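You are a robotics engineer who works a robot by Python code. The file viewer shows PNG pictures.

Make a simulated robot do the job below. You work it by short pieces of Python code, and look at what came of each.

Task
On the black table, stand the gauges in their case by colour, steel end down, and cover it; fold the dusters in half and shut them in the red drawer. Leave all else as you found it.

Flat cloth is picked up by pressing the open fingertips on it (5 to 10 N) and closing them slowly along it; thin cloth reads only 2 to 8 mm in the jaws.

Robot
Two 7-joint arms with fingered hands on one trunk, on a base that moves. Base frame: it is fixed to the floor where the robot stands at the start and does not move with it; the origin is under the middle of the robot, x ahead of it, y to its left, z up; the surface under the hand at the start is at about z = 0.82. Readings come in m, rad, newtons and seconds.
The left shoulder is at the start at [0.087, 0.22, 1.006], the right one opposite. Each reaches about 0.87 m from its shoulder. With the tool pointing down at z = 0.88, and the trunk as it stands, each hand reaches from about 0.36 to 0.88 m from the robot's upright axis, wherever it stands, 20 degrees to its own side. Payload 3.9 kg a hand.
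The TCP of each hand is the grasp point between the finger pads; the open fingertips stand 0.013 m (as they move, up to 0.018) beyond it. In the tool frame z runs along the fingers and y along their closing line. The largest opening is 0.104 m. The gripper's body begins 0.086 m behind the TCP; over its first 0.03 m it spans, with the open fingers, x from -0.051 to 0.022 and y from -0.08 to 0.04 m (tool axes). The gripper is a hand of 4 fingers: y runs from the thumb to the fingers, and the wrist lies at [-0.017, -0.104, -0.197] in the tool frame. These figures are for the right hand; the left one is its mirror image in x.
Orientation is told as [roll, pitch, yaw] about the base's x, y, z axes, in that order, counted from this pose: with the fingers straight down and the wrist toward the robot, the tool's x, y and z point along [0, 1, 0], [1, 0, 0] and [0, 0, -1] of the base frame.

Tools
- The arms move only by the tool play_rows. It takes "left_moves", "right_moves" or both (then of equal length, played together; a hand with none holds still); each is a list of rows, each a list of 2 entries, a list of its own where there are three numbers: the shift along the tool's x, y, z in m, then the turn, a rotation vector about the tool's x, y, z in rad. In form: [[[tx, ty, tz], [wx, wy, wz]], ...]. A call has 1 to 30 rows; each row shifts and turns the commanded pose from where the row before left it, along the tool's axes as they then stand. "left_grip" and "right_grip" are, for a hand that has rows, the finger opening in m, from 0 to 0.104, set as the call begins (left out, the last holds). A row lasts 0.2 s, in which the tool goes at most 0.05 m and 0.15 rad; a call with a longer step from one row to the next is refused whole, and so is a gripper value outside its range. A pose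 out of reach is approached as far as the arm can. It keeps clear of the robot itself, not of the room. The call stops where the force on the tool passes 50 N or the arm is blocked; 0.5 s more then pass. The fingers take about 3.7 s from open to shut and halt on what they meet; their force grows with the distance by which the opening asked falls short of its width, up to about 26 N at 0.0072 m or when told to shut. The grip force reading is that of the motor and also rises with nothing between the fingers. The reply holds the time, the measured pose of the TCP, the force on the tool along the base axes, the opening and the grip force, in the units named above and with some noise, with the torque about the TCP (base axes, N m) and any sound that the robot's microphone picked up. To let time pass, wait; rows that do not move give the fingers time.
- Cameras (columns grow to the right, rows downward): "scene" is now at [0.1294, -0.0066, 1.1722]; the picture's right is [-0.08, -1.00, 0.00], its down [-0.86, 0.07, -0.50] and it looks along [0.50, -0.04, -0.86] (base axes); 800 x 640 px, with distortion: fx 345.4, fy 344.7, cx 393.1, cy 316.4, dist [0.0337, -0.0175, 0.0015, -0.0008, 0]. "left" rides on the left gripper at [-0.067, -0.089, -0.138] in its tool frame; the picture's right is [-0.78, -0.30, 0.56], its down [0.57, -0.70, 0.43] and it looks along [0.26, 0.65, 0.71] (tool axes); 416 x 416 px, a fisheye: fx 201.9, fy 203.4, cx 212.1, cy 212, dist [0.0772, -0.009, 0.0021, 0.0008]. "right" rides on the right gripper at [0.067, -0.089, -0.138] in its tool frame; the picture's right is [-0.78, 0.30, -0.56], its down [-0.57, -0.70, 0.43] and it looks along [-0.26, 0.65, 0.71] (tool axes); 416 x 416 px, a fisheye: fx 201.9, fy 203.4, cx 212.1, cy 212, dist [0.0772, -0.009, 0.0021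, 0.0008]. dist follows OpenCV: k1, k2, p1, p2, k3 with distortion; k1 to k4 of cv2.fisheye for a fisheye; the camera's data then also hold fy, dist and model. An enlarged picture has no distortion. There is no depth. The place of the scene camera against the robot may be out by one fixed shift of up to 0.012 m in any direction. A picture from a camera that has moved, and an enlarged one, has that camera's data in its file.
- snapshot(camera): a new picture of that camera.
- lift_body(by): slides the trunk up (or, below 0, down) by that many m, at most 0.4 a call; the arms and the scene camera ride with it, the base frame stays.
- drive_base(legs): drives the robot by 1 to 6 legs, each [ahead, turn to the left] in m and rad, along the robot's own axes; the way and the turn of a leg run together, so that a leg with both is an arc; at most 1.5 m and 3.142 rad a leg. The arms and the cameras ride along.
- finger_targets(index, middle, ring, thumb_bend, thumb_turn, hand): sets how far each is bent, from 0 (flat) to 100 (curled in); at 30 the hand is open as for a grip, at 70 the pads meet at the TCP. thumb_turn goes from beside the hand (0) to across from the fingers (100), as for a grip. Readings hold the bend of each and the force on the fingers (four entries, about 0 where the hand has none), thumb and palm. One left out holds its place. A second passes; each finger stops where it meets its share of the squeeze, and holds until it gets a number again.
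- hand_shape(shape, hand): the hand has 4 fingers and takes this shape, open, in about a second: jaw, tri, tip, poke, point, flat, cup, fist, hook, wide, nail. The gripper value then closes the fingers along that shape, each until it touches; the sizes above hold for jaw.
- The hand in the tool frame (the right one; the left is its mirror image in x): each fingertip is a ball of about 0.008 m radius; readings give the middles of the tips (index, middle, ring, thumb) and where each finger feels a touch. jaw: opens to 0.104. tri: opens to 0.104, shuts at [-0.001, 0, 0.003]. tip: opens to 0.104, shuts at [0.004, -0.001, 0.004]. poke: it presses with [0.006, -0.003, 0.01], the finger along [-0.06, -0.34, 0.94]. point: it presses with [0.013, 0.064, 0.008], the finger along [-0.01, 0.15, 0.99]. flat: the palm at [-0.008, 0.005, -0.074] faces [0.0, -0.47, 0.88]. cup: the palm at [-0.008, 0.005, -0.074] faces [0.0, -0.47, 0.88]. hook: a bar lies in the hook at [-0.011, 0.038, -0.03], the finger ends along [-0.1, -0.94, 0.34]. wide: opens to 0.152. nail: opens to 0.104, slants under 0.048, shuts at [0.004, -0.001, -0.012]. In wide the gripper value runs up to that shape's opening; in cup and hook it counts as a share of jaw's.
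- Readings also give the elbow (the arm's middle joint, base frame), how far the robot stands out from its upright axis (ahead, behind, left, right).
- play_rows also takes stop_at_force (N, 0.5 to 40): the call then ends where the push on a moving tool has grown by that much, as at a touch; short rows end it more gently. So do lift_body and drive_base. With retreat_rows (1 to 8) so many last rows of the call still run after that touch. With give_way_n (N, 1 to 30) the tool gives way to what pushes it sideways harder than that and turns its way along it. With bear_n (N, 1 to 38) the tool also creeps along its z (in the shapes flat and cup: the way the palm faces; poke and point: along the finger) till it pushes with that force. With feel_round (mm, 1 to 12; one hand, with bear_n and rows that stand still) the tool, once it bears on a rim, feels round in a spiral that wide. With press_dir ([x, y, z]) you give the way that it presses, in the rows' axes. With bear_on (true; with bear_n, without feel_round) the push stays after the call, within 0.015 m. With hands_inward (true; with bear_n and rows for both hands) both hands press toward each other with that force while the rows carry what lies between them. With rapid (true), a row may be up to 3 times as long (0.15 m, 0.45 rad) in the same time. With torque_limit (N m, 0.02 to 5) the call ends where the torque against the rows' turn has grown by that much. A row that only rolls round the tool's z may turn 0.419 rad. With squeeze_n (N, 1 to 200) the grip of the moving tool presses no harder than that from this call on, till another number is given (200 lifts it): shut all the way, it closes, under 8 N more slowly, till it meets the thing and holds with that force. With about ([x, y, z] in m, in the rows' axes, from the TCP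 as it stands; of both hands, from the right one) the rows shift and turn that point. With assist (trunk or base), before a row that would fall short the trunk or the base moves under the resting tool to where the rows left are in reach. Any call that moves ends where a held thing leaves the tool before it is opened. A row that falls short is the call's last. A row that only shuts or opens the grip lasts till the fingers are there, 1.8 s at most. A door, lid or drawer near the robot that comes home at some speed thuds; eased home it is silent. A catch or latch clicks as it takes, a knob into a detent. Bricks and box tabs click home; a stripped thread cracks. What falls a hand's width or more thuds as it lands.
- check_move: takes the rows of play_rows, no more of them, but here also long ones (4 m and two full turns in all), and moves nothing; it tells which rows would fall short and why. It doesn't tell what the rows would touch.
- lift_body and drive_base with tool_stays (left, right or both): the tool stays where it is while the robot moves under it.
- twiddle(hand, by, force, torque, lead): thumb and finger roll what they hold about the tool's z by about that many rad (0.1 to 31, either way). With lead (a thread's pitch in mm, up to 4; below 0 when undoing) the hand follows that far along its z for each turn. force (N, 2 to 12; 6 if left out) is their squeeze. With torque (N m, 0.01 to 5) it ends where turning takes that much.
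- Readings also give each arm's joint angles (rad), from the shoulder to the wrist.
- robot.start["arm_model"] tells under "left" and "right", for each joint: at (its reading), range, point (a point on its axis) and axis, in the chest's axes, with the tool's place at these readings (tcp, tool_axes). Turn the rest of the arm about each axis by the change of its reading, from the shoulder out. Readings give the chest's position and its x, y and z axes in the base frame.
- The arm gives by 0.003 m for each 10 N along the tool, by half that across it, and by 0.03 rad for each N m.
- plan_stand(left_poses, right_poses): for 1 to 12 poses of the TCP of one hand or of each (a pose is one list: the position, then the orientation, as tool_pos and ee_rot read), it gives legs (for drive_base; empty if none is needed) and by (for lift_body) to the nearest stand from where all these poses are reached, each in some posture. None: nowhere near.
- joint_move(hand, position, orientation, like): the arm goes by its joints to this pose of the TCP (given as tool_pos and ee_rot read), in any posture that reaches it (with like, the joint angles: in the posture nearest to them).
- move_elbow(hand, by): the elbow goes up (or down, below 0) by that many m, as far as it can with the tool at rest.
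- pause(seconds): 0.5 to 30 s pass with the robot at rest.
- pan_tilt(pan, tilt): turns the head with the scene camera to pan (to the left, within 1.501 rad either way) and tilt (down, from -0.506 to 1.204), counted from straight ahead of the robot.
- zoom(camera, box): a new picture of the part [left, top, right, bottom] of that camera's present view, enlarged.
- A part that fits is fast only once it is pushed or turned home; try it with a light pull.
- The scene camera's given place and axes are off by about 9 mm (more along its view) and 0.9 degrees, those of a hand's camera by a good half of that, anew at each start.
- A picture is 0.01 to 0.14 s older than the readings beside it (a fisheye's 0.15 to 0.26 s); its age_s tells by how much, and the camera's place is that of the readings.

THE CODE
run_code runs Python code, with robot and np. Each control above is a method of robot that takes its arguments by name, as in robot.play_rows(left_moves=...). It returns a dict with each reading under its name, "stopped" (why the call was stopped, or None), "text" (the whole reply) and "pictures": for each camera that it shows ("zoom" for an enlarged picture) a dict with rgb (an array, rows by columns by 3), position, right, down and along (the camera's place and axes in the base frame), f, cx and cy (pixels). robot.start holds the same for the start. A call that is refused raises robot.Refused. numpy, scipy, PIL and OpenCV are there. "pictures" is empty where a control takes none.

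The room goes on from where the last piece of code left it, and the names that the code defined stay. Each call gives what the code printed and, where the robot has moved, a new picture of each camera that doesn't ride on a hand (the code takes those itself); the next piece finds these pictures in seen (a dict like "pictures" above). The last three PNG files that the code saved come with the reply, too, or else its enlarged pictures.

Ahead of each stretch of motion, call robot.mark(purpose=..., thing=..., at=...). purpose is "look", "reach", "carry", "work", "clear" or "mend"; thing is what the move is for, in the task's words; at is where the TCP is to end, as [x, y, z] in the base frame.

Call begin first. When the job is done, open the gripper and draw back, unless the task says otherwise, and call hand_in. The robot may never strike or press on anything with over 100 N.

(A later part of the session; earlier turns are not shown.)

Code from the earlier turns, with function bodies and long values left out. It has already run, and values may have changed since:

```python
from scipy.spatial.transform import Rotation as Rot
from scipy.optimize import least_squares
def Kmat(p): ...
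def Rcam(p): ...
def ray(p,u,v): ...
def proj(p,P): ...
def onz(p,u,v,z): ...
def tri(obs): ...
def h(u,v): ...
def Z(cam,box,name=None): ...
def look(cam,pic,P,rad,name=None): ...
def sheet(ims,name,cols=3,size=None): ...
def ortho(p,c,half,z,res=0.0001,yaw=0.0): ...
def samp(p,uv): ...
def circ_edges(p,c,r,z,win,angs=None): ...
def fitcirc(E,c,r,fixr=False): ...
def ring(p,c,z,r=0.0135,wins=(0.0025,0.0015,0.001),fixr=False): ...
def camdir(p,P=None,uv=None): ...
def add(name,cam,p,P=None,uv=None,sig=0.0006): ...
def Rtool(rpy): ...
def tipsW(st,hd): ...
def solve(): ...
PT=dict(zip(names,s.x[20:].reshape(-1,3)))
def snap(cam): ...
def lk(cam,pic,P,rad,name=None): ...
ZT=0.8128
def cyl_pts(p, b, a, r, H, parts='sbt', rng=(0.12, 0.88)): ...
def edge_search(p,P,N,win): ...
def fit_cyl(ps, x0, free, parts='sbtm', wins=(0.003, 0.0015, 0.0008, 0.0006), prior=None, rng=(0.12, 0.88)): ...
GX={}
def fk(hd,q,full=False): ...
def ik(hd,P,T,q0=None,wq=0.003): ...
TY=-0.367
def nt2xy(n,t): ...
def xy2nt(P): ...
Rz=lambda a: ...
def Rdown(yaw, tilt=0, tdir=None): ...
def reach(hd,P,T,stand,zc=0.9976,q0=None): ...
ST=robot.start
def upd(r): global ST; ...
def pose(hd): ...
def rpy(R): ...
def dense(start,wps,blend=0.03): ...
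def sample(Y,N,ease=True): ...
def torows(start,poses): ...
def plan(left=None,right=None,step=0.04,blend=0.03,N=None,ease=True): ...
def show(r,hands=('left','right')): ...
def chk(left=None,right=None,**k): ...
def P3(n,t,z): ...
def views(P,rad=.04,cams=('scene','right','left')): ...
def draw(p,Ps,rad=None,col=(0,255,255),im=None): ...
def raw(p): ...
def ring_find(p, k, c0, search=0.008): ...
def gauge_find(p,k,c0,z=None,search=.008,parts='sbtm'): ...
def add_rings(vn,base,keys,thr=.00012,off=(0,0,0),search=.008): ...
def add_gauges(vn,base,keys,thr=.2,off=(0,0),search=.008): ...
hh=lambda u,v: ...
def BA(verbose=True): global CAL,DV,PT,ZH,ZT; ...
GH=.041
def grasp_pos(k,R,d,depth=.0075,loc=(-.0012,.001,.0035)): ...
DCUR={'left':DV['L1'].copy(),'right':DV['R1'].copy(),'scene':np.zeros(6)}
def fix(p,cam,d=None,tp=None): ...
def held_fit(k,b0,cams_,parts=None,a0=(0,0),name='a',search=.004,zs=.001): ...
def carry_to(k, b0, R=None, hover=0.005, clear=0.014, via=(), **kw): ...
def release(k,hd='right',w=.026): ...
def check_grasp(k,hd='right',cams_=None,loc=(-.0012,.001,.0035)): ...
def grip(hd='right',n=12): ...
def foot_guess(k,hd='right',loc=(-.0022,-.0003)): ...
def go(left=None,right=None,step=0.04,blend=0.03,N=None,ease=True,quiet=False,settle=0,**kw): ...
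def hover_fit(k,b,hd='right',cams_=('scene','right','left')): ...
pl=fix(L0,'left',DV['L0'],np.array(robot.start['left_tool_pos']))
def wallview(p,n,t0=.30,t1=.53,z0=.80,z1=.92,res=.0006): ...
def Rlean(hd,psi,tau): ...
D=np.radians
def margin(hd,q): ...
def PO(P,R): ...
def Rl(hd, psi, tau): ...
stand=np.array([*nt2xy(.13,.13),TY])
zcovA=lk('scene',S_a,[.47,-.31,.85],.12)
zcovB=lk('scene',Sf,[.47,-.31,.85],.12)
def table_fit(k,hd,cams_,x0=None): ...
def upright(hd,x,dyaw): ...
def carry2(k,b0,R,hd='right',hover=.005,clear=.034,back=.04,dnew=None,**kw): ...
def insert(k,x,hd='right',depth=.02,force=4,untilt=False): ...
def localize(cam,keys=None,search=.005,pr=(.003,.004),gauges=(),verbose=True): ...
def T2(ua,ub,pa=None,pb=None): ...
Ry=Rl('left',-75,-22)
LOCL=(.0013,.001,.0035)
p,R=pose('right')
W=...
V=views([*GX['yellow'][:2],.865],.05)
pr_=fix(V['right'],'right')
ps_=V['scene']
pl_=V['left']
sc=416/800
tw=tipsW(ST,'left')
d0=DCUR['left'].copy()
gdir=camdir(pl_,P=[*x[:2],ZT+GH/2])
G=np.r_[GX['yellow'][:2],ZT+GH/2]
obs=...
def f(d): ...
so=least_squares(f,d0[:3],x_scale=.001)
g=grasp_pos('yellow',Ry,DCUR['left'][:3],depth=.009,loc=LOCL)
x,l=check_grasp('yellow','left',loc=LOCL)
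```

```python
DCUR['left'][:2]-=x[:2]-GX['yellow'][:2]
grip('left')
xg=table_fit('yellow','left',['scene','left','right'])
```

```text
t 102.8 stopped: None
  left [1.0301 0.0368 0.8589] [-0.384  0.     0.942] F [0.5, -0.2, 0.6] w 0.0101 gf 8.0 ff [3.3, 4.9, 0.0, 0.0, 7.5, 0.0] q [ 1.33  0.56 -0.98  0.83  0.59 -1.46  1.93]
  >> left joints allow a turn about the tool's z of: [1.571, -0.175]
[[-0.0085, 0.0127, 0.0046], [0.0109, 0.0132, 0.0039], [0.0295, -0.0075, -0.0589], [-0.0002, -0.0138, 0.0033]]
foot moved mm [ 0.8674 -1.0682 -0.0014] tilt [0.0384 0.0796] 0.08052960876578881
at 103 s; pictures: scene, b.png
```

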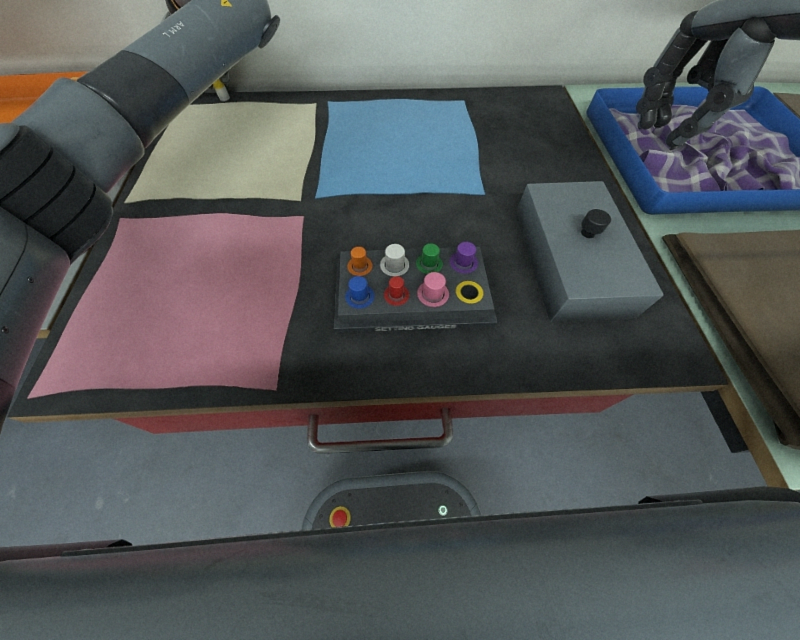

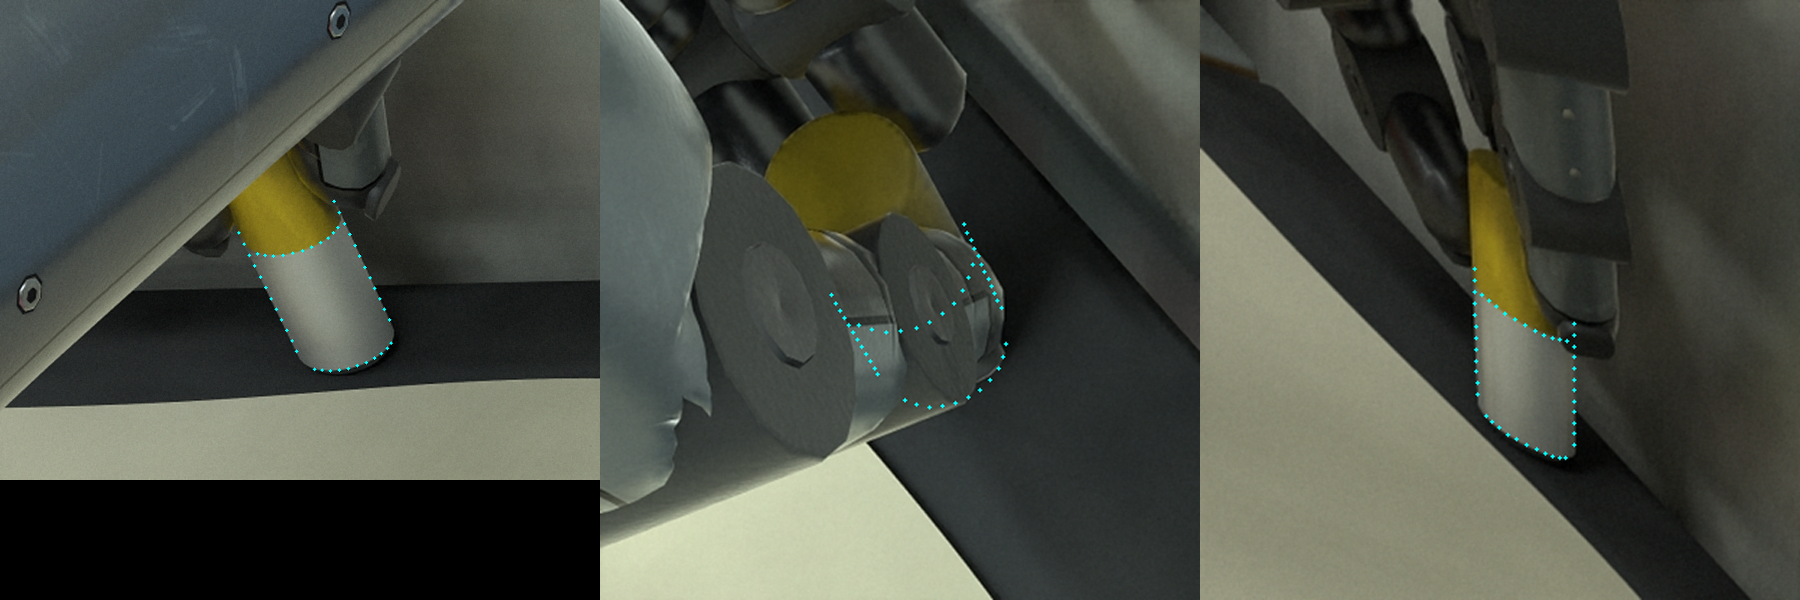

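```python
xg=table_fit('yellow','left',['scene','right'],xg)
Rt=upright('left',xg,D(-125));print(rpy(Rt))
hd='left';p,R0=pose(hd);loc=R0.T@(xg[:3]-p-DCUR[hd][:3]);DCUR[hd][:3]=[-.002,.001,-.001]
tgt=PT['h_yellow']+[0,0,.007]-Rt@loc-DCUR[hd][:3];zc=tgt[2]+.028
robot.mark(purpose='carry',thing='yellow gauge',at=(tgt-[0,0,.024]).tolist())
W=dict(left=[(p+P3(-.004,0,.012),R0),(np.r_[p[:2]-nt2xy(.06,0),zc-.015],R0),([tgt[0],tgt[1],zc],Rt),(tgt,Rt)],right=[(P3(.54,-.14,.952),Rl('right',12,0))]);chk(**W)
go(**W,blend=.02,settle=2,step=.042,right_grip=.045);p,R1=pose(hd);b=p+DCUR[hd][:3]+R1@loc
d0=DCUR[hd].copy()
for c in('scene','right','left'): localize(c,search=.007,pr=(.001,.001) if c=='scene' else (.003,.004))
x=held_fit('yellow',b+DCUR[hd][:3]-d0[:3],['scene','right'])
```

```text
foot moved mm [ 0.8027 -1.0723  0.0244] tilt [0.0383 0.0794] 0.06313733179768109
[-0.3683 -0.0864 -1.2403]
22 rows: every row is in reach
left fingertips at the last pose, as now bent (base frame): [[0.455, -0.15, 0.893], [0.472, -0.146, 0.886], [0.503, -0.11, 0.936], [0.454, -0.123, 0.889]]
right fingertips at the last pose, as now bent (base frame): [[0.471, -0.318, 0.948], [0.468, -0.337, 0.948], [0.442, -0.352, 1.006], [0.435, -0.321, 0.949]]
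t 107.3 stopped: stopped in row 20 (left hand): the arm was blocked (forearm on something outside); the commanded pose is now the measured one
  left [ 0.5174 -0.1138  0.9182] [-0.377 -0.084 -0.993] F [0.1, 0.0, -0.9] w 0.0108 gf 12.3 ff [4.5, 6.8, 0.0, 0.0, 10.8, 0.0] q [ 0.84  0.74 -0.6   2.51  1.06 -1.45  1.08]
  right [ 0.4588 -0.3303  0.9513] [ 0.     0.002 -0.154] F [-0.2, -0.3, 0.4] w 0.0446 gf 0.1 ff [0.0, 0.1, 0.0, 0.0, 0.1, 0.0] q [ 1.11  2.33 -0.9   2.27 -1.07  0.9  -2.98]
  >> left joints allow a turn about the tool's z of: [4.014, -2.618] | right joints allow a turn about the tool's z of: [0.698, 0.0] | the left forearm leant on something, up to 15 N | stops so far: 1 | stopped in row 20 (left hand): the arm was blocked (forearm on something outside); the commanded pose is now the measured one
scene localized on ['orange', 'white', 'green', 'purple', 'blue', 'red', 'pink', 'yellow'] d mm [-0.0717  3.678   0.3719  0.4155  1.7134 -0.0651] res 0.04
right localized on ['green', 'purple', 'red', 'pink', 'yellow'] d mm [ 2.0286  1.1339  1.5594 -0.379  -3.9632 -2.0786] res 0.04
left localized on ['orange', 'white', 'green', 'purple', 'blue', 'red', 'pink', 'yellow'] d mm [-0.4809  2.5086  0.1947 -2.5884 -1.3231 -0.7026] res 0.07
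gauge foot - hole mm [57.909  23.855  34.5752] tilt [0.065  0.0793] res 0.073
at 107 s; pictures: scene, b.png, a.png
```

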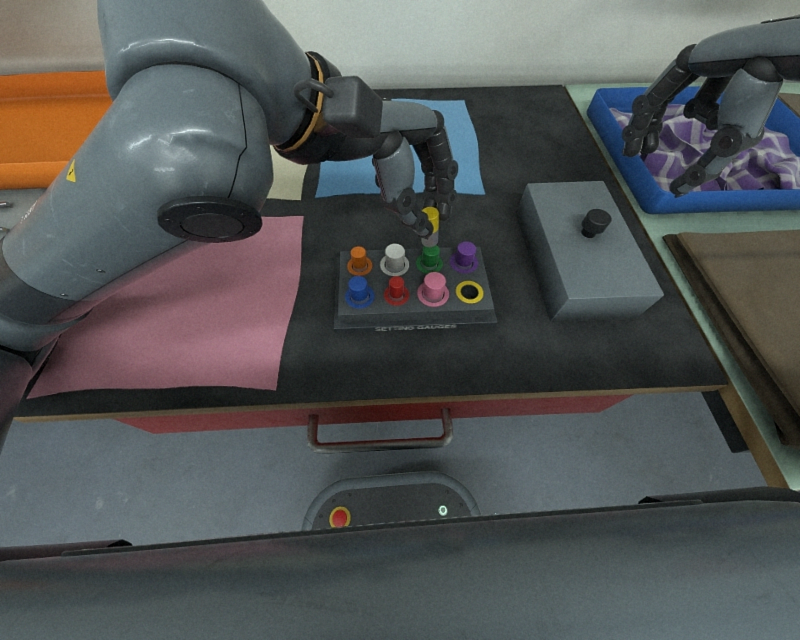

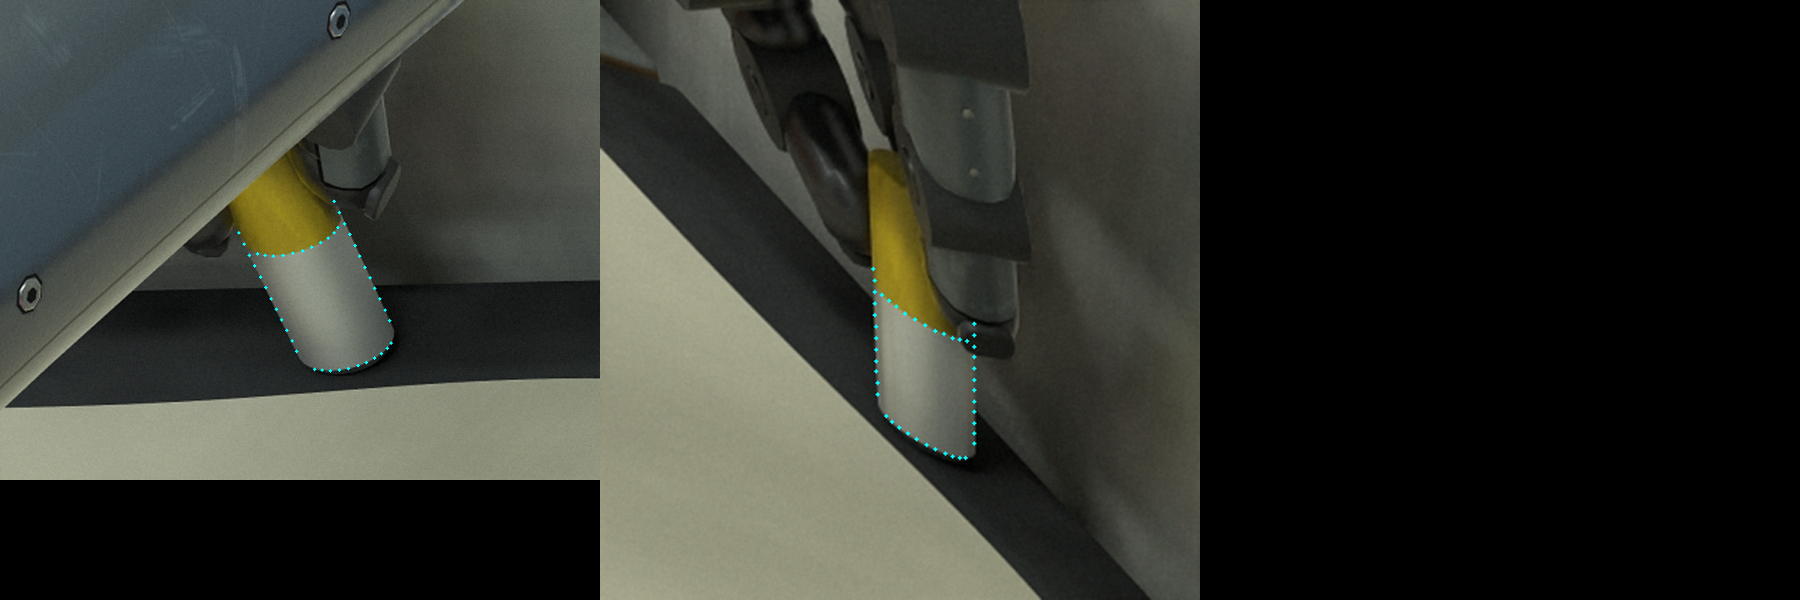

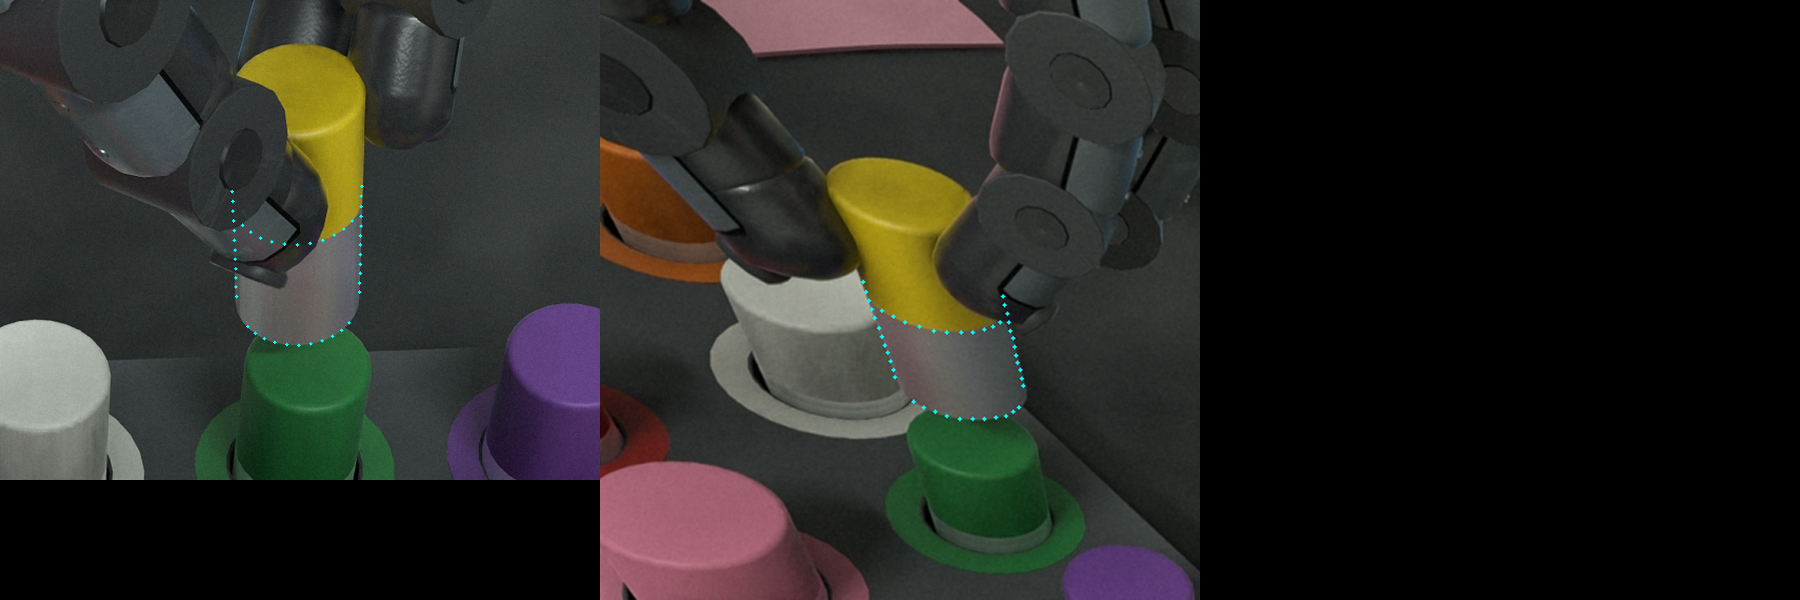

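```python
print(ST['left_elbow'],xy2nt(ST['left_elbow']),ST['right_elbow'],ST['chest position'])
q=np.array(ST['left_joint angles']);print(fk('left',q,True)[2])
Rf=snap('right');a=lk('right',Rf,P3(.42,.42,.85),.2);b_=fix(Z('scene',[0,250,260,440]),'scene');sheet([Rf,a,b_],'a',3,640)
for dz in(0,.05,.1,.15):
    q2,e=reach('left',tgt-[0,0,.024],Rt,stand,.998+dz,q0=q);print(dz,e,q2.round(2),fk('left',q2,True)[2][3]+[0,0,.998+dz])
```

```text
[0.582, 0.3161, 0.8822] [0.4298 0.5039] [0.0109, -0.3571, 1.15] [0.17, 0.0741, 0.9977]
[[ 0.0698  0.1536  0.0001]
 [ 0.0851  0.221   0.0066]
 [ 0.1437  0.2715 -0.0327]
 [ 0.3021  0.3706 -0.1162]
 [ 0.3186  0.2744 -0.0592]
 [ 0.3478  0.087   0.0876]
 [ 0.3675  0.0524  0.0498]]
0 0.00040313841288553093 [ 0.6   0.36 -0.67  2.48  0.86 -1.62  0.75] [0.2642 0.289  0.7856]
0.05 0.000258391582258527 [ 0.57  0.54 -0.81  2.48  0.81 -1.39  0.76] [0.2519 0.337  0.8461]
0.1 4.915518865206016e-05 [ 0.6   0.71 -0.98  2.45  0.75 -1.15  0.81] [0.2504 0.3745 0.9207]
0.15 6.270801703087847e-05 [ 0.52  0.71 -1.06  2.39  0.65 -1.05  0.75] [0.2287 0.378  0.9553]
at 107 s; pictures: a.png
```

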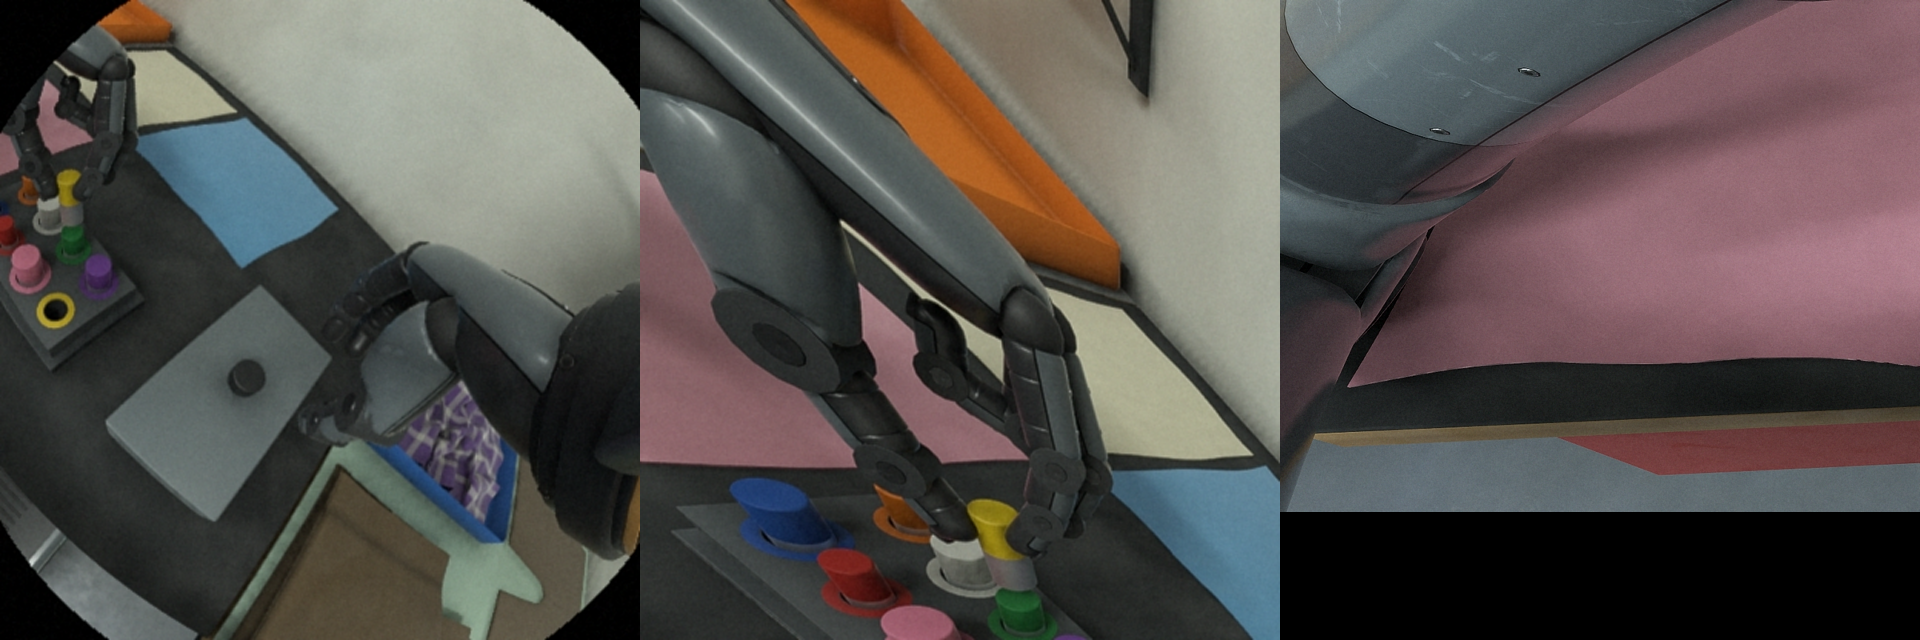

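```python
robot.mark(purpose='mend',thing='left elbow off the table',at=list(ST['left_tool_pos']))
p0,R0=pose('left');loc=R0.T@(x[:3]-p0-DCUR['left'][:3]);aloc=R0.T@(np.array([x[5],x[6],1.])/np.linalg.norm([x[5],x[6],1.]))
r=upd(robot.move_elbow(hand='left',by=.11));show(r,['left']);print(r['left_elbow'])
p,R=pose('left');a=R@aloc
Rt=Rz(D(-8))@Rot.from_rotvec(np.cross(a,[0,0,1.])).as_matrix()@R;print(rpy(Rt))
tgt=PT['h_yellow']+[0,0,.007]-Rt@loc-DCUR['left'][:3]
W=dict(left=[([tgt[0],tgt[1],tgt[2]+.028],Rt),(tgt,Rt)]);chk(**W)
RW,PS=plan(**W,step=.02,blend=.012);q=np.array(ST['left_joint angles'])
for P,T in PS['left']+[(tgt-[0,0,.024],Rt)]:
    q,e=reach('left',P,T,stand,.998,q0=q);print(round(e,4),q.round(2),(fk('left',q,True)[2][3]+[0,0,.998]).round(3))
```

```text
t 107.7 stopped: None
  left [ 0.5175 -0.1139  0.9183] [-0.379 -0.084 -0.991] F [0.1, 0.1, -0.8] w 0.0108 gf 12.1 ff [4.5, 6.8, 0.1, 0.0, 10.8, 0.0] q [ 0.84  0.74 -0.6   2.51  1.06 -1.45  1.08]
  >> left hand out of reach, approached as far as the arm can: row 1 | stops so far: 1
[0.582, 0.3161, 0.8822]
[-0.2796 -0.0528 -1.1374]
3 rows: every row is in reach
left fingertips at the last pose, as now bent (base frame): [[0.454, -0.153, 0.891], [0.472, -0.148, 0.885], [0.497, -0.114, 0.945], [0.451, -0.127, 0.887]]
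0.0004 [ 0.68  0.35 -0.51  2.48  0.86 -1.78  0.9 ] [0.286 0.284 0.804]
0.0 [ 0.7   0.31 -0.55  2.48  0.84 -1.81  0.9 ] [0.29  0.271 0.805]
0.0 [ 0.74  0.3  -0.59  2.48  0.83 -1.82  0.91] [0.297 0.262 0.81 ]
0.0 [ 0.78  0.27 -0.64  2.47  0.83 -1.83  0.93] [0.304 0.253 0.816]
0.0 [ 0.77  0.28 -0.68  2.48  0.8  -1.81  0.92] [0.301 0.255 0.813]
0.0 [ 0.74  0.3  -0.71  2.48  0.78 -1.79  0.91] [0.295 0.261 0.808]
0.0 [ 0.72  0.29 -0.72  2.48  0.76 -1.78  0.89] [0.29  0.261 0.803]
0.0 [ 0.63  0.29 -0.76  2.48  0.67 -1.75  0.84] [0.271 0.264 0.785]
at 108 s; pictures: scene
```

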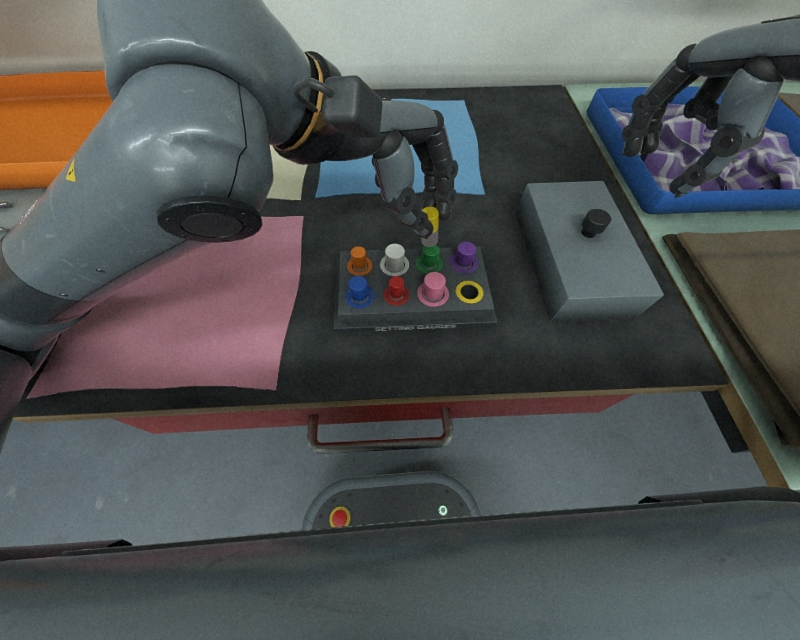

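```python
for hd in('left','right'):
    q=np.array(ST[hd+'_joint angles'])
    for q4 in(.2,.5,2.3,2.48):
        o=[]
        for q5 in(-2.5,-1.6,-.8,0,.8,1.6,2.5):
            qq=q.copy();qq[3]=q4;qq[4]=q5;pts=fk(hd,qq,True)[2];o.append(np.linalg.norm(pts[5]-pts[1]))
        print(hd,q4,np.round(o,3))
def sim(hd,wps,st_,zc,q0=None,start=None,step=.03,show_all=False):
    start=start or pose(hd);q=np.array(ST[hd+'_joint angles'] if q0 is None else q0);Y,L=dense(start,wps,.02);E=[];EL=[];Q=[]
    for P,T in sample(Y,max(3,int(L/step)),False):
        q,e=reach(hd,P,T,st_,zc,q);E.append(e);el=fk(hd,q,True)[2][3];EL.append(el+[0,0,zc]);Q.append(q)
    EL=np.array(EL);Q=np.array(Q);return dict(err=round(max(E),4),elbow_min=EL[np.argmin(EL[:,2])].round(2),q4=(Q[:,3].min().round(2),Q[:,3].max().round(2)),qend=q.round(2))
pL,RL=pose('left');pR,RR=pose('right')
for n0,dz in((.13,.1),(.13,.16),(.13,.22),(.09,.08),(.09,.12),(.06,.08)):
    st_=(*nt2xy(n0,.13),TY);sh=P3(n0-.13,0,dz);print(n0,dz)
    print('  L',sim('left',[([tgt[0],tgt[1],tgt[2]+.04],Rt),(tgt-[0,0,.024],Rt)],st_,.998+dz,start=(pL+sh,RL)))
    print('  R',sim('right',[(P3(.54,-.11,.93),Rl('right',-45,0)),(P3(.54,-.11,.887),None),(P3(.54,-.11,.96),None),(P3(.499,.0965,.96),Rl('right',45,0)),(P3(.499,.0965,.9),None)],st_,.998+dz,start=(pR+sh,RR)))
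```

```text
left 0.2 [0.632 0.63  0.632 0.636 0.64  0.641 0.639]
left 0.5 [0.62  0.614 0.618 0.628 0.638 0.642 0.637]
left 2.3 [0.289 0.266 0.282 0.321 0.356 0.369 0.35 ]
left 2.48 [0.239 0.214 0.232 0.273 0.308 0.321 0.302]
right 0.2 [0.632 0.63  0.632 0.636 0.64  0.641 0.639]
right 0.5 [0.62  0.614 0.618 0.628 0.638 0.642 0.637]
right 2.3 [0.289 0.266 0.282 0.321 0.356 0.368 0.35 ]
right 2.48 [0.239 0.214 0.232 0.273 0.308 0.32  0.302]
0.13 0.1
  L {'err': np.float64(0.0004), 'elbow_min': array([0.2 , 0.3 , 0.85]), 'q4': (np.float64(2.43), np.float64(2.48)), 'qend': array([ 0.37,  0.37, -0.92,  2.43,  0.44, -1.51,  0.68])}
  R {'err': np.float64(0.0003), 'elbow_min': array([ 0.25, -0.45,  1.05]), 'q4': (np.float64(2.29), np.float64(2.48)), 'qend': array([ 0.83,  1.16, -0.72,  2.39, -1.98,  1.22, -2.58])}
0.13 0.16
  L {'err': np.float64(0.0005), 'elbow_min': array([0.16, 0.31, 0.9 ]), 'q4': (np.float64(2.35), np.float64(2.48)), 'qend': array([ 0.25,  0.4 , -0.98,  2.35,  0.35, -1.34,  0.6 ])}
  R {'err': np.float64(0.007), 'elbow_min': array([ 0.22, -0.45,  1.05]), 'q4': (np.float64(2.3), np.float64(2.48)), 'qend': array([ 0.59,  1.05, -0.7 ,  2.37, -2.19,  1.2 , -2.67])}
0.13 0.22
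  L {'err': np.float64(0.0005), 'elbow_min': array([0.14, 0.32, 0.95]), 'q4': (np.float64(2.23), np.float64(2.48)), 'qend': array([ 0.16,  0.43, -1.02,  2.23,  0.29, -1.18,  0.54])}
  R {'err': np.float64(0.0054), 'elbow_min': array([ 0.21, -0.45,  1.09]), 'q4': (np.float64(2.31), np.float64(2.48)), 'qend': array([ 0.51,  1.04, -0.81,  2.31, -2.34,  1.08, -2.69])}
0.09 0.08
  L {'err': np.float64(0.0), 'elbow_min': array([0.29, 0.35, 0.92]), 'q4': (np.float64(2.38), np.float64(2.48)), 'qend': array([ 0.75,  0.66, -0.99,  2.38,  0.73, -1.26,  0.93])}
  R {'err': np.float64(0.0), 'elbow_min': array([ 0.26, -0.45,  1.06]), 'q4': (np.float64(2.24), np.float64(2.35)), 'qend': array([ 0.98,  1.19, -0.8 ,  2.26, -1.87,  1.15, -2.65])}
0.09 0.12
  L {'err': np.float64(0.0002), 'elbow_min': array([0.25, 0.34, 0.91]), 'q4': (np.float64(2.33), np.float64(2.48)), 'qend': array([ 0.57,  0.57, -0.98,  2.33,  0.59, -1.28,  0.79])}
  R {'err': np.float64(0.0), 'elbow_min': array([ 0.26, -0.45,  1.09]), 'q4': (np.float64(2.26), np.float64(2.38)), 'qend': array([ 0.94,  1.19, -0.89,  2.26, -1.97,  1.07, -2.63])}
0.06 0.08
  L {'err': np.float64(0.0), 'elbow_min': array([0.29, 0.35, 0.93]), 'q4': (np.float64(2.3), np.float64(2.44)), 'qend': array([ 0.77,  0.65, -0.95,  2.3 ,  0.79, -1.23,  0.86])}
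  R {'err': np.float64(0.0), 'elbow_min': array([ 0.27, -0.44,  1.06]), 'q4': (np.float64(2.14), np.float64(2.28)), 'qend': array([ 1.01,  1.16, -0.83,  2.16, -1.85,  1.13, -2.72])}
at 108 s; pictures: none, as the robot has not moved
```

```python
robot.mark(purpose='mend',thing='left elbow off the table',at=(pose('left')[0]+[0,0,.08]).tolist())
r=upd(robot.lift_body(by=.08));print(r['left_elbow'],r['left_tool_pos'],r['stopped'])
r=upd(robot.drive_base(legs=[[-.05,.2]],tool_stays='both'));show(r);print(r['left_elbow'],r['right_elbow'],r['robot x, y, heading'],r['chest position'])
def cur_stand():
    c=ST['chest position'];ax=np.array(ST['chest axes']);return (c[0],c[1],np.arctan2(ax[0][1],ax[0][0])),c[2]
print(cur_stand(),xy2nt(ST['chest position']))
print(sim('left',[([tgt[0],tgt[1],tgt[2]+.04],Rt),(tgt-[0,0,.024],Rt)],*cur_stand()))
```

```text
[0.582, 0.3161, 0.961] [0.5177, -0.1139, 0.9974] None
t 112.0 stopped: None
  left [ 0.5166 -0.114   0.998 ] [-0.377 -0.082 -0.99 ] F [0.4, 0.0, -0.9] w 0.0108 gf 12.3 ff [3.9, 7.8, 0.0, 0.0, 11.3, 0.2] q [ 1.01  0.51 -0.72  2.2   1.1  -1.38  0.88]
  right [ 0.4574 -0.3311  1.031 ] [-0.003  0.    -0.155] F [-0.2, -0.3, 0.4] w 0.0446 gf 0.0 ff [0.1, 0.1, 0.0, 0.0, 0.1, 0.0] q [ 1.29  2.47 -1.16  2.23 -1.12  0.94 -3.02]
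  >> stops so far: 1
[0.5061, 0.3271, 0.9721] [0.009, -0.3481, 1.215] [0.1201, 0.0851, -0.155] [0.1209, 0.0869, 1.0772]
((0.1209, 0.0869, np.float64(-0.15906602737148573)), 1.0772) [0.0817 0.1245]
{'err': np.float64(0.0), 'elbow_min': array([0.32, 0.29, 0.93]), 'q4': (np.float64(2.21), np.float64(2.23)), 'qend': array([ 0.89,  0.46, -1.07,  2.21,  0.82, -1.22,  0.81])}
at 112 s; pictures: scene
```

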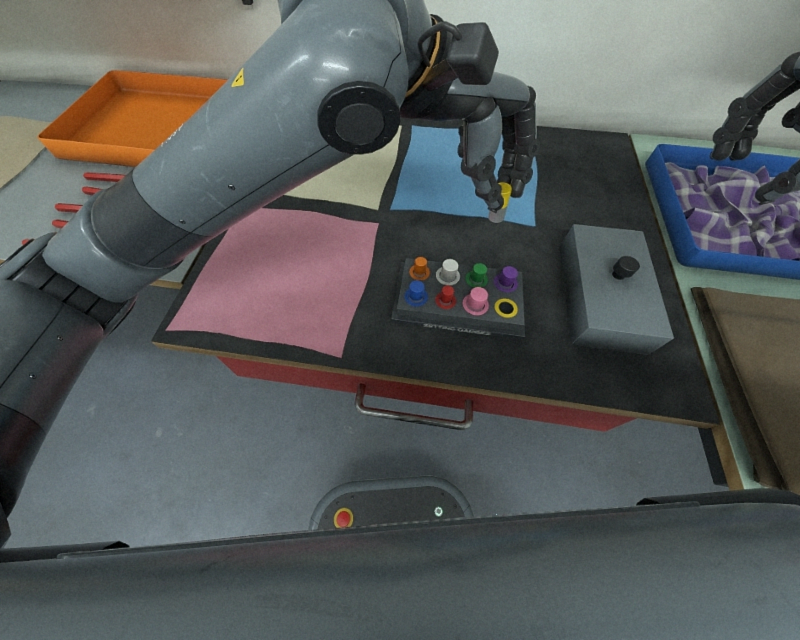

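```python
for c in('scene','right','left'): localize(c,search=.009,pr=(.005,.006))
tgt=PT['h_yellow']+[0,0,.008]-Rt@loc-DCUR['left'][:3]
robot.mark(purpose='carry',thing='yellow gauge',at=(tgt-[0,0,.025]).tolist())
W=dict(left=[([tgt[0],tgt[1],tgt[2]+.04],Rt),(tgt,Rt)],right=[(P3(.54,-.135,.955),Rl('right',8,0))]);chk(**W)
go(**W,blend=.025,settle=2,step=.028);print(ST['left_elbow'],ST['right_elbow']);p,R1=pose('left');b=p+DCUR['left'][:3]+R1@loc
d0=DCUR['left'].copy()
for c in('scene','right','left'): localize(c,search=.005,pr=(.001,.001) if c=='scene' else (.003,.004))
x=held_fit('yellow',b+DCUR['left'][:3]-d0[:3],['scene','right'])
```

```text
scene localized on ['orange', 'white', 'purple', 'blue', 'red', 'pink', 'yellow'] d mm [-0.2188  2.151   0.2273 -0.5526  1.8304 -0.4805] res 0.06
right localized on ['orange', 'white', 'green', 'purple', 'blue', 'red', 'pink', 'yellow'] d mm [ 1.7688  1.303   1.5572  2.3213 -6.2866 -2.307 ] res 0.07
left localized on ['orange', 'white', 'green', 'purple', 'blue', 'red', 'pink', 'yellow'] d mm [-0.796   2.5938  0.3518 -2.6287 -0.0154 -1.9619] res 0.07
5 rows: every row is in reach
left fingertips at the last pose, as now bent (base frame): [[0.455, -0.154, 0.892], [0.472, -0.147, 0.886], [0.497, -0.114, 0.946], [0.451, -0.128, 0.888]]
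right fingertips at the last pose, as now bent (base frame): [[0.487, -0.317, 0.951], [0.482, -0.337, 0.951], [0.442, -0.347, 1.009], [0.425, -0.313, 0.952]]
t 114.3 stopped: None
  left [ 0.4572 -0.1405  0.8915] [-0.281 -0.057 -1.133] F [0.1, -0.3, -0.7] w 0.0108 gf 12.1 ff [4.1, 7.9, 0.1, 0.0, 11.3, 0.1] q [ 0.92  0.45 -1.02  2.22  0.86 -1.26  0.83]
  right [ 0.4555 -0.3201  0.9548] [-0.001  0.002 -0.227] F [0.1, -0.2, 0.1] w 0.0446 gf 0.1 ff [0.0, 0.0, 0.0, 0.0, 0.0, 0.1] q [ 1.31  2.43 -1.35  2.35 -1.4   0.8  -2.78]
  >> left joints allow a turn about the tool's z of: [3.665, -2.094] | right joints allow a turn about the tool's z of: [1.571, 0.0] | stops so far: 1
[0.4891, 0.319, 0.9362] [0.0148, -0.357, 1.2059]
scene localized on ['red', 'pink', 'yellow'] d mm [-0.13    2.1215  0.3526 -0.5352  1.7478 -0.5539] res 0.05
right localized on ['purple', 'yellow'] d mm [ 2.824   0.5526  0.7253  1.8139 -6.7568 -1.6765] res 0.04
left localized on ['orange', 'white', 'blue', 'red', 'pink', 'yellow'] d mm [-0.3667  1.4183  1.423  -3.6227  0.4187 -0.5891] res 0.05
gauge foot - hole mm [ 0.2253 -1.5526  9.1083] tilt [-0.0228  0.0118] res 0.059
at 114 s; pictures: scene, a.png
```

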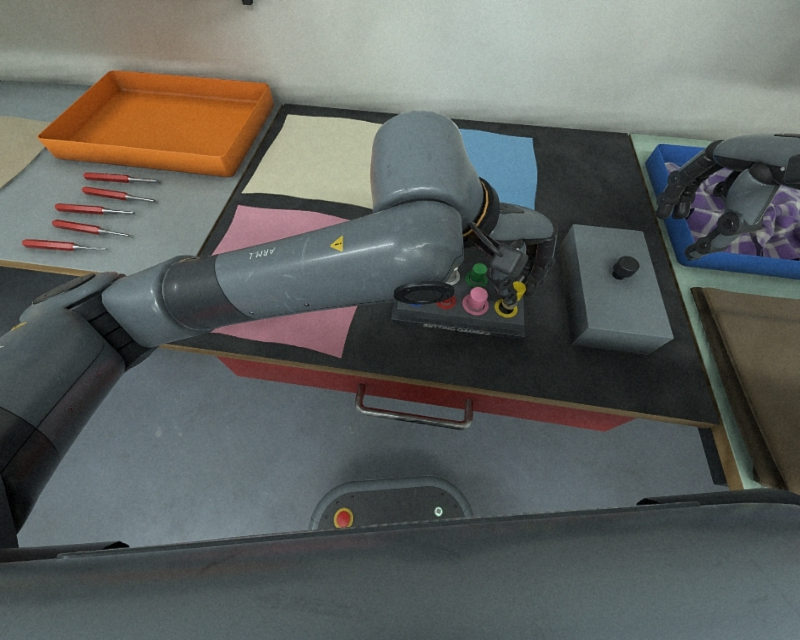

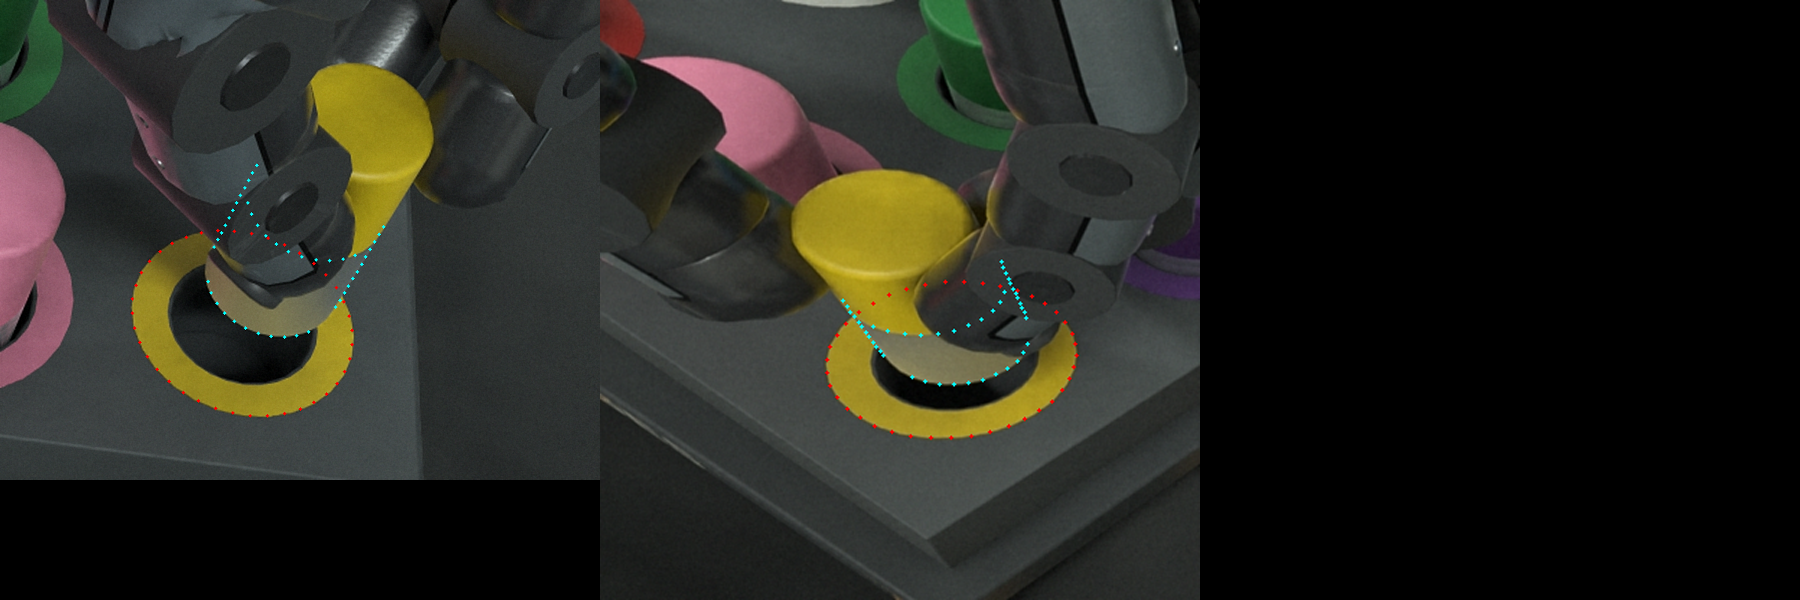

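```python
d=insert('yellow',x,hd='left');print(ST['left_elbow'])
if d>.0135: release('yellow','left',w=.022)
V=views(PT['h_yellow']+[0,0,.015],.05,('scene','right'));sheet([V[c] for c in('scene','right')],'a',2,600)
```

```text
t 116.5 stopped: stopped in row 7 (left hand): the force on the tool changed by as much as was asked; the commanded pose now lies on the row's line, as far along as the tool got
  left [ 0.4572 -0.1392  0.8655] [-0.281 -0.057 -1.134] F [0.1, 0.1, 0.4] w 0.0094 gf 12.6 ff [3.5, 8.1, 0.1, 0.1, 11.2, 0.0] q [ 0.88  0.46 -1.07  2.21  0.81 -1.22  0.81]
  >> left joints allow a turn about the tool's z of: [3.665, -2.094] | stops so far: 1 | stopped in row 7 (left hand): the force on the tool changed by as much as was asked; the commanded pose now lies on the row's line, as far along as the tool got
depth in hole mm 16.9 lateral miss [ 0.1342 -0.2054]
[0.481, 0.325, 0.925]
released 0.022 [0.4, 0.1, -0.3] [0.1, 0.0, 0.0, 0.1, 0.0, 0.1]
at 118 s; pictures: scene, a.png
```

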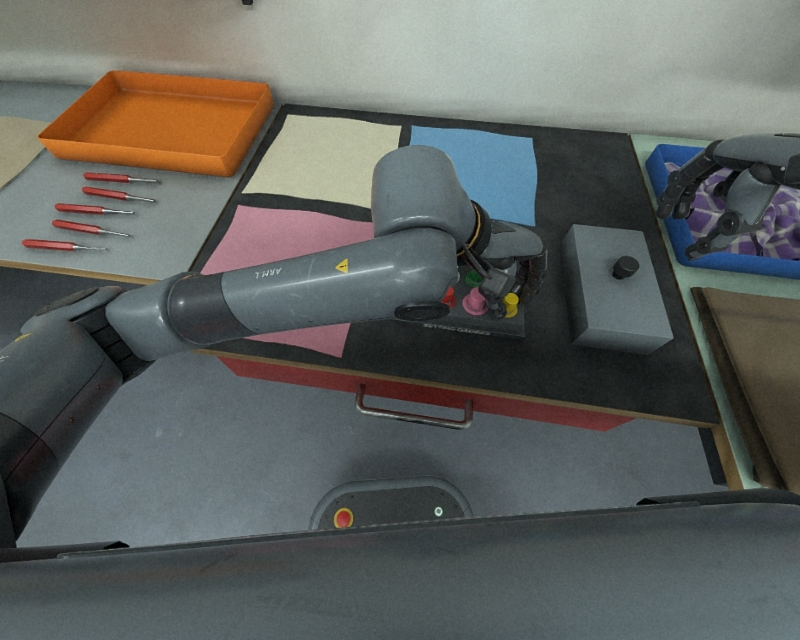

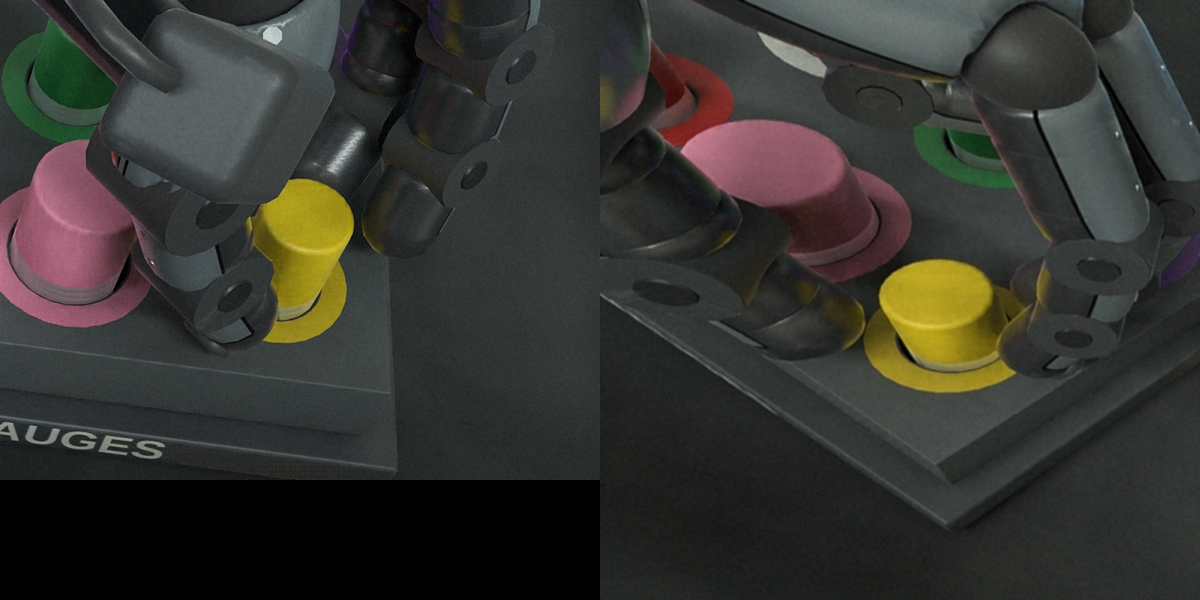

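```python
Sf=snap('scene');Rf=snap('right')
kb=P3(.5398,-.1097,.880)
ps=[lk('scene',Sf,kb+[0,0,.004],.03),lk('right',Rf,kb+[0,0,.004],.03)]
xk,e,ims=fit_cyl(ps+[zcovB,zcovA],[*kb,.0135,.013,0,0],[0,1,2,3,4],['sbt','bt','sbt','sbt'],wins=(.003,.002,.001,.0007));print(xk,xy2nt(xk),e);sheet(ims[:2],'a',2,600)
Rc0=Rl('right',-42,0);Rc1=Rl('right',48,0)
pL,RL=pose('left')
WL=[(pL+[0,0,.05],RL),(P3(.56,.16,.95),None),(P3(.64,.37,.955),Rl('left',50,0))]
print('L',sim('left',WL,*cur_stand()))
print('R',sim('right',[(P3(.54,-.11,.93),Rc0),(P3(.54,-.11,.887),None),(P3(.54,-.11,.96),None),(P3(.499,.0965,.96),Rc1),(P3(.499,.0965,.9),None)],*cur_stand()))
```

```text
[ 0.4644 -0.2957  0.8803  0.0128  0.0141  0.      0.    ] [ 0.5396 -0.1094] 0.06958675283255836
L {'err': np.float64(0.0), 'elbow_min': array([0.33, 0.29, 0.94]), 'q4': (np.float64(1.82), np.float64(2.23)), 'qend': array([ 0.92,  0.91, -0.49,  1.82,  1.47, -1.41, -0.18])}
R {'err': np.float64(0.0), 'elbow_min': array([ 0.18, -0.49,  1.15]), 'q4': (np.float64(2.37), np.float64(2.48)), 'qend': array([ 1.22,  1.66, -1.12,  2.39, -1.69,  0.85, -2.63])}
at 118 s; pictures: a.png
```

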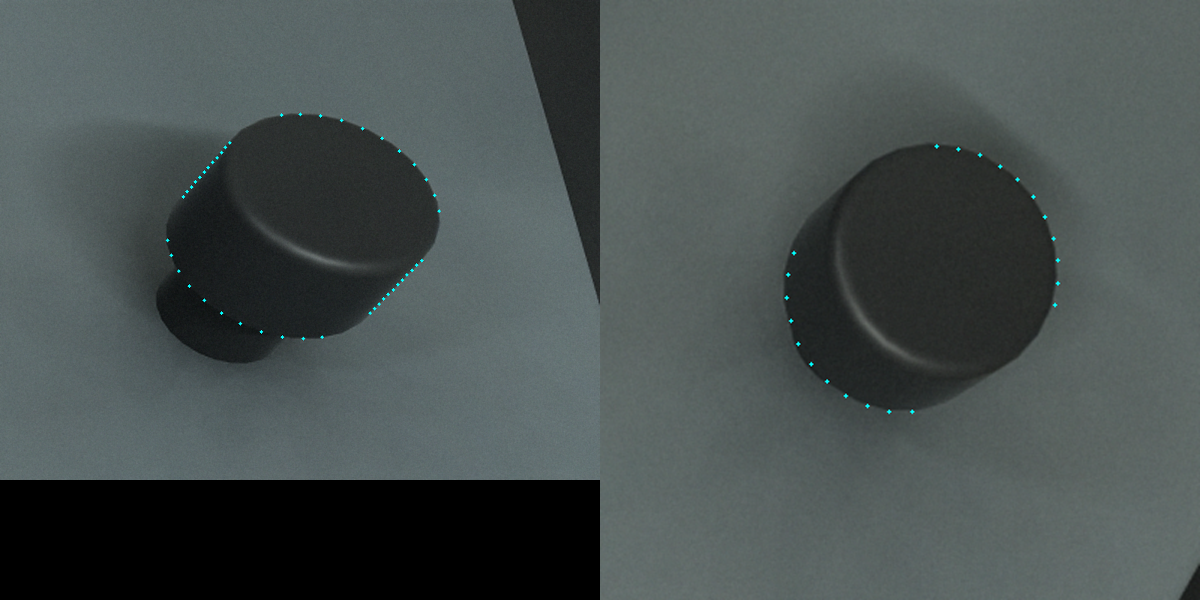

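```python
LOC=(-.0013,.0012,.0035)
g=np.r_[xk[:2],.8862]-Rc0@np.array(LOC)-np.array([.0015,.001,.001])
robot.mark(purpose='reach',thing='cover',at=g.tolist())
W=dict(left=WL,right=[(g+P3(0,-.01,.055),Rl('right',-15,0)),(g+[0,0,.03],Rc0),(g,Rc0)]);chk(**W)
go(**W,step=.035,blend=.02,settle=2);print(ST['left_elbow'],ST['right_elbow'],ST['chest position'])
for c in('scene','left','right'): localize(c,search=.007,pr=(.001,.001) if c=='scene' else (.003,.004))
V=views(xk[:3]+[0,0,.005],.04);sheet([draw(V[c],tipsW(ST,'right')+DCUR['right'][:3],.008) for c in('scene','right','left')],'a',3,600)
P,R=pose('right');print('knob in tool',R.T@(np.r_[xk[:2],.8862]-P-DCUR['right'][:3])*1000)
```

```text
13 rows: every row is in reach
left fingertips at the last pose, as now bent (base frame): [[0.73, 0.094, 0.952], [0.748, 0.101, 0.952], [0.758, 0.131, 1.011], [0.725, 0.134, 0.953]]
right fingertips at the last pose, as now bent (base frame): [[0.486, -0.317, 0.885], [0.467, -0.327, 0.885], [0.433, -0.302, 0.943], [0.449, -0.267, 0.886]]
t 121.4 stopped: None
  left [0.7312 0.115  0.9555] [ 0.     0.005 -1.241] F [0.4, 0.0, -0.5] w 0.022 gf 0.2 ff [0.0, 0.0, 0.0, 0.0, 0.0, 0.0] q [ 0.93  0.92 -0.5   1.82  1.47 -1.41 -0.18]
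  right [ 0.4638 -0.2949  0.8887] [ 0.002  0.002 -1.098] F [-0.4, -0.2, 0.4] w 0.0446 gf 0.1 ff [0.0, 0.0, 0.0, 0.0, 0.1, 0.0] q [ 1.09  1.92 -1.04  2.42 -1.95  1.5  -1.33]
  >> left joints allow a turn about the tool's z of: [1.92, -3.665] | right joints allow a turn about the tool's z of: [5.061, -1.047] | stops so far: 1
[0.479, 0.4409, 1.0111] [0.146, -0.4182, 1.1809] [0.1208, 0.0869, 1.0773]
scene localized on ['orange', 'white', 'green', 'purple', 'blue', 'red', 'pink', 'yellow'] d mm [-0.1529  2.1012  0.2764 -0.5072  1.8145 -0.5507] res 0.05
left localized on ['orange', 'white', 'purple', 'blue', 'red', 'pink'] d mm [-2.041   1.9707 -0.8798 -2.345  -1.8039 -1.7057] res 0.05
right localized on ['green', 'purple', 'pink', 'yellow'] d mm [ 1.5543  0.1091  0.5769  1.5353 -5.8546 -4.3667] res 0.09
knob in tool [-1.2555  0.3648  3.0737]
at 121 s; pictures: scene, a.png
```

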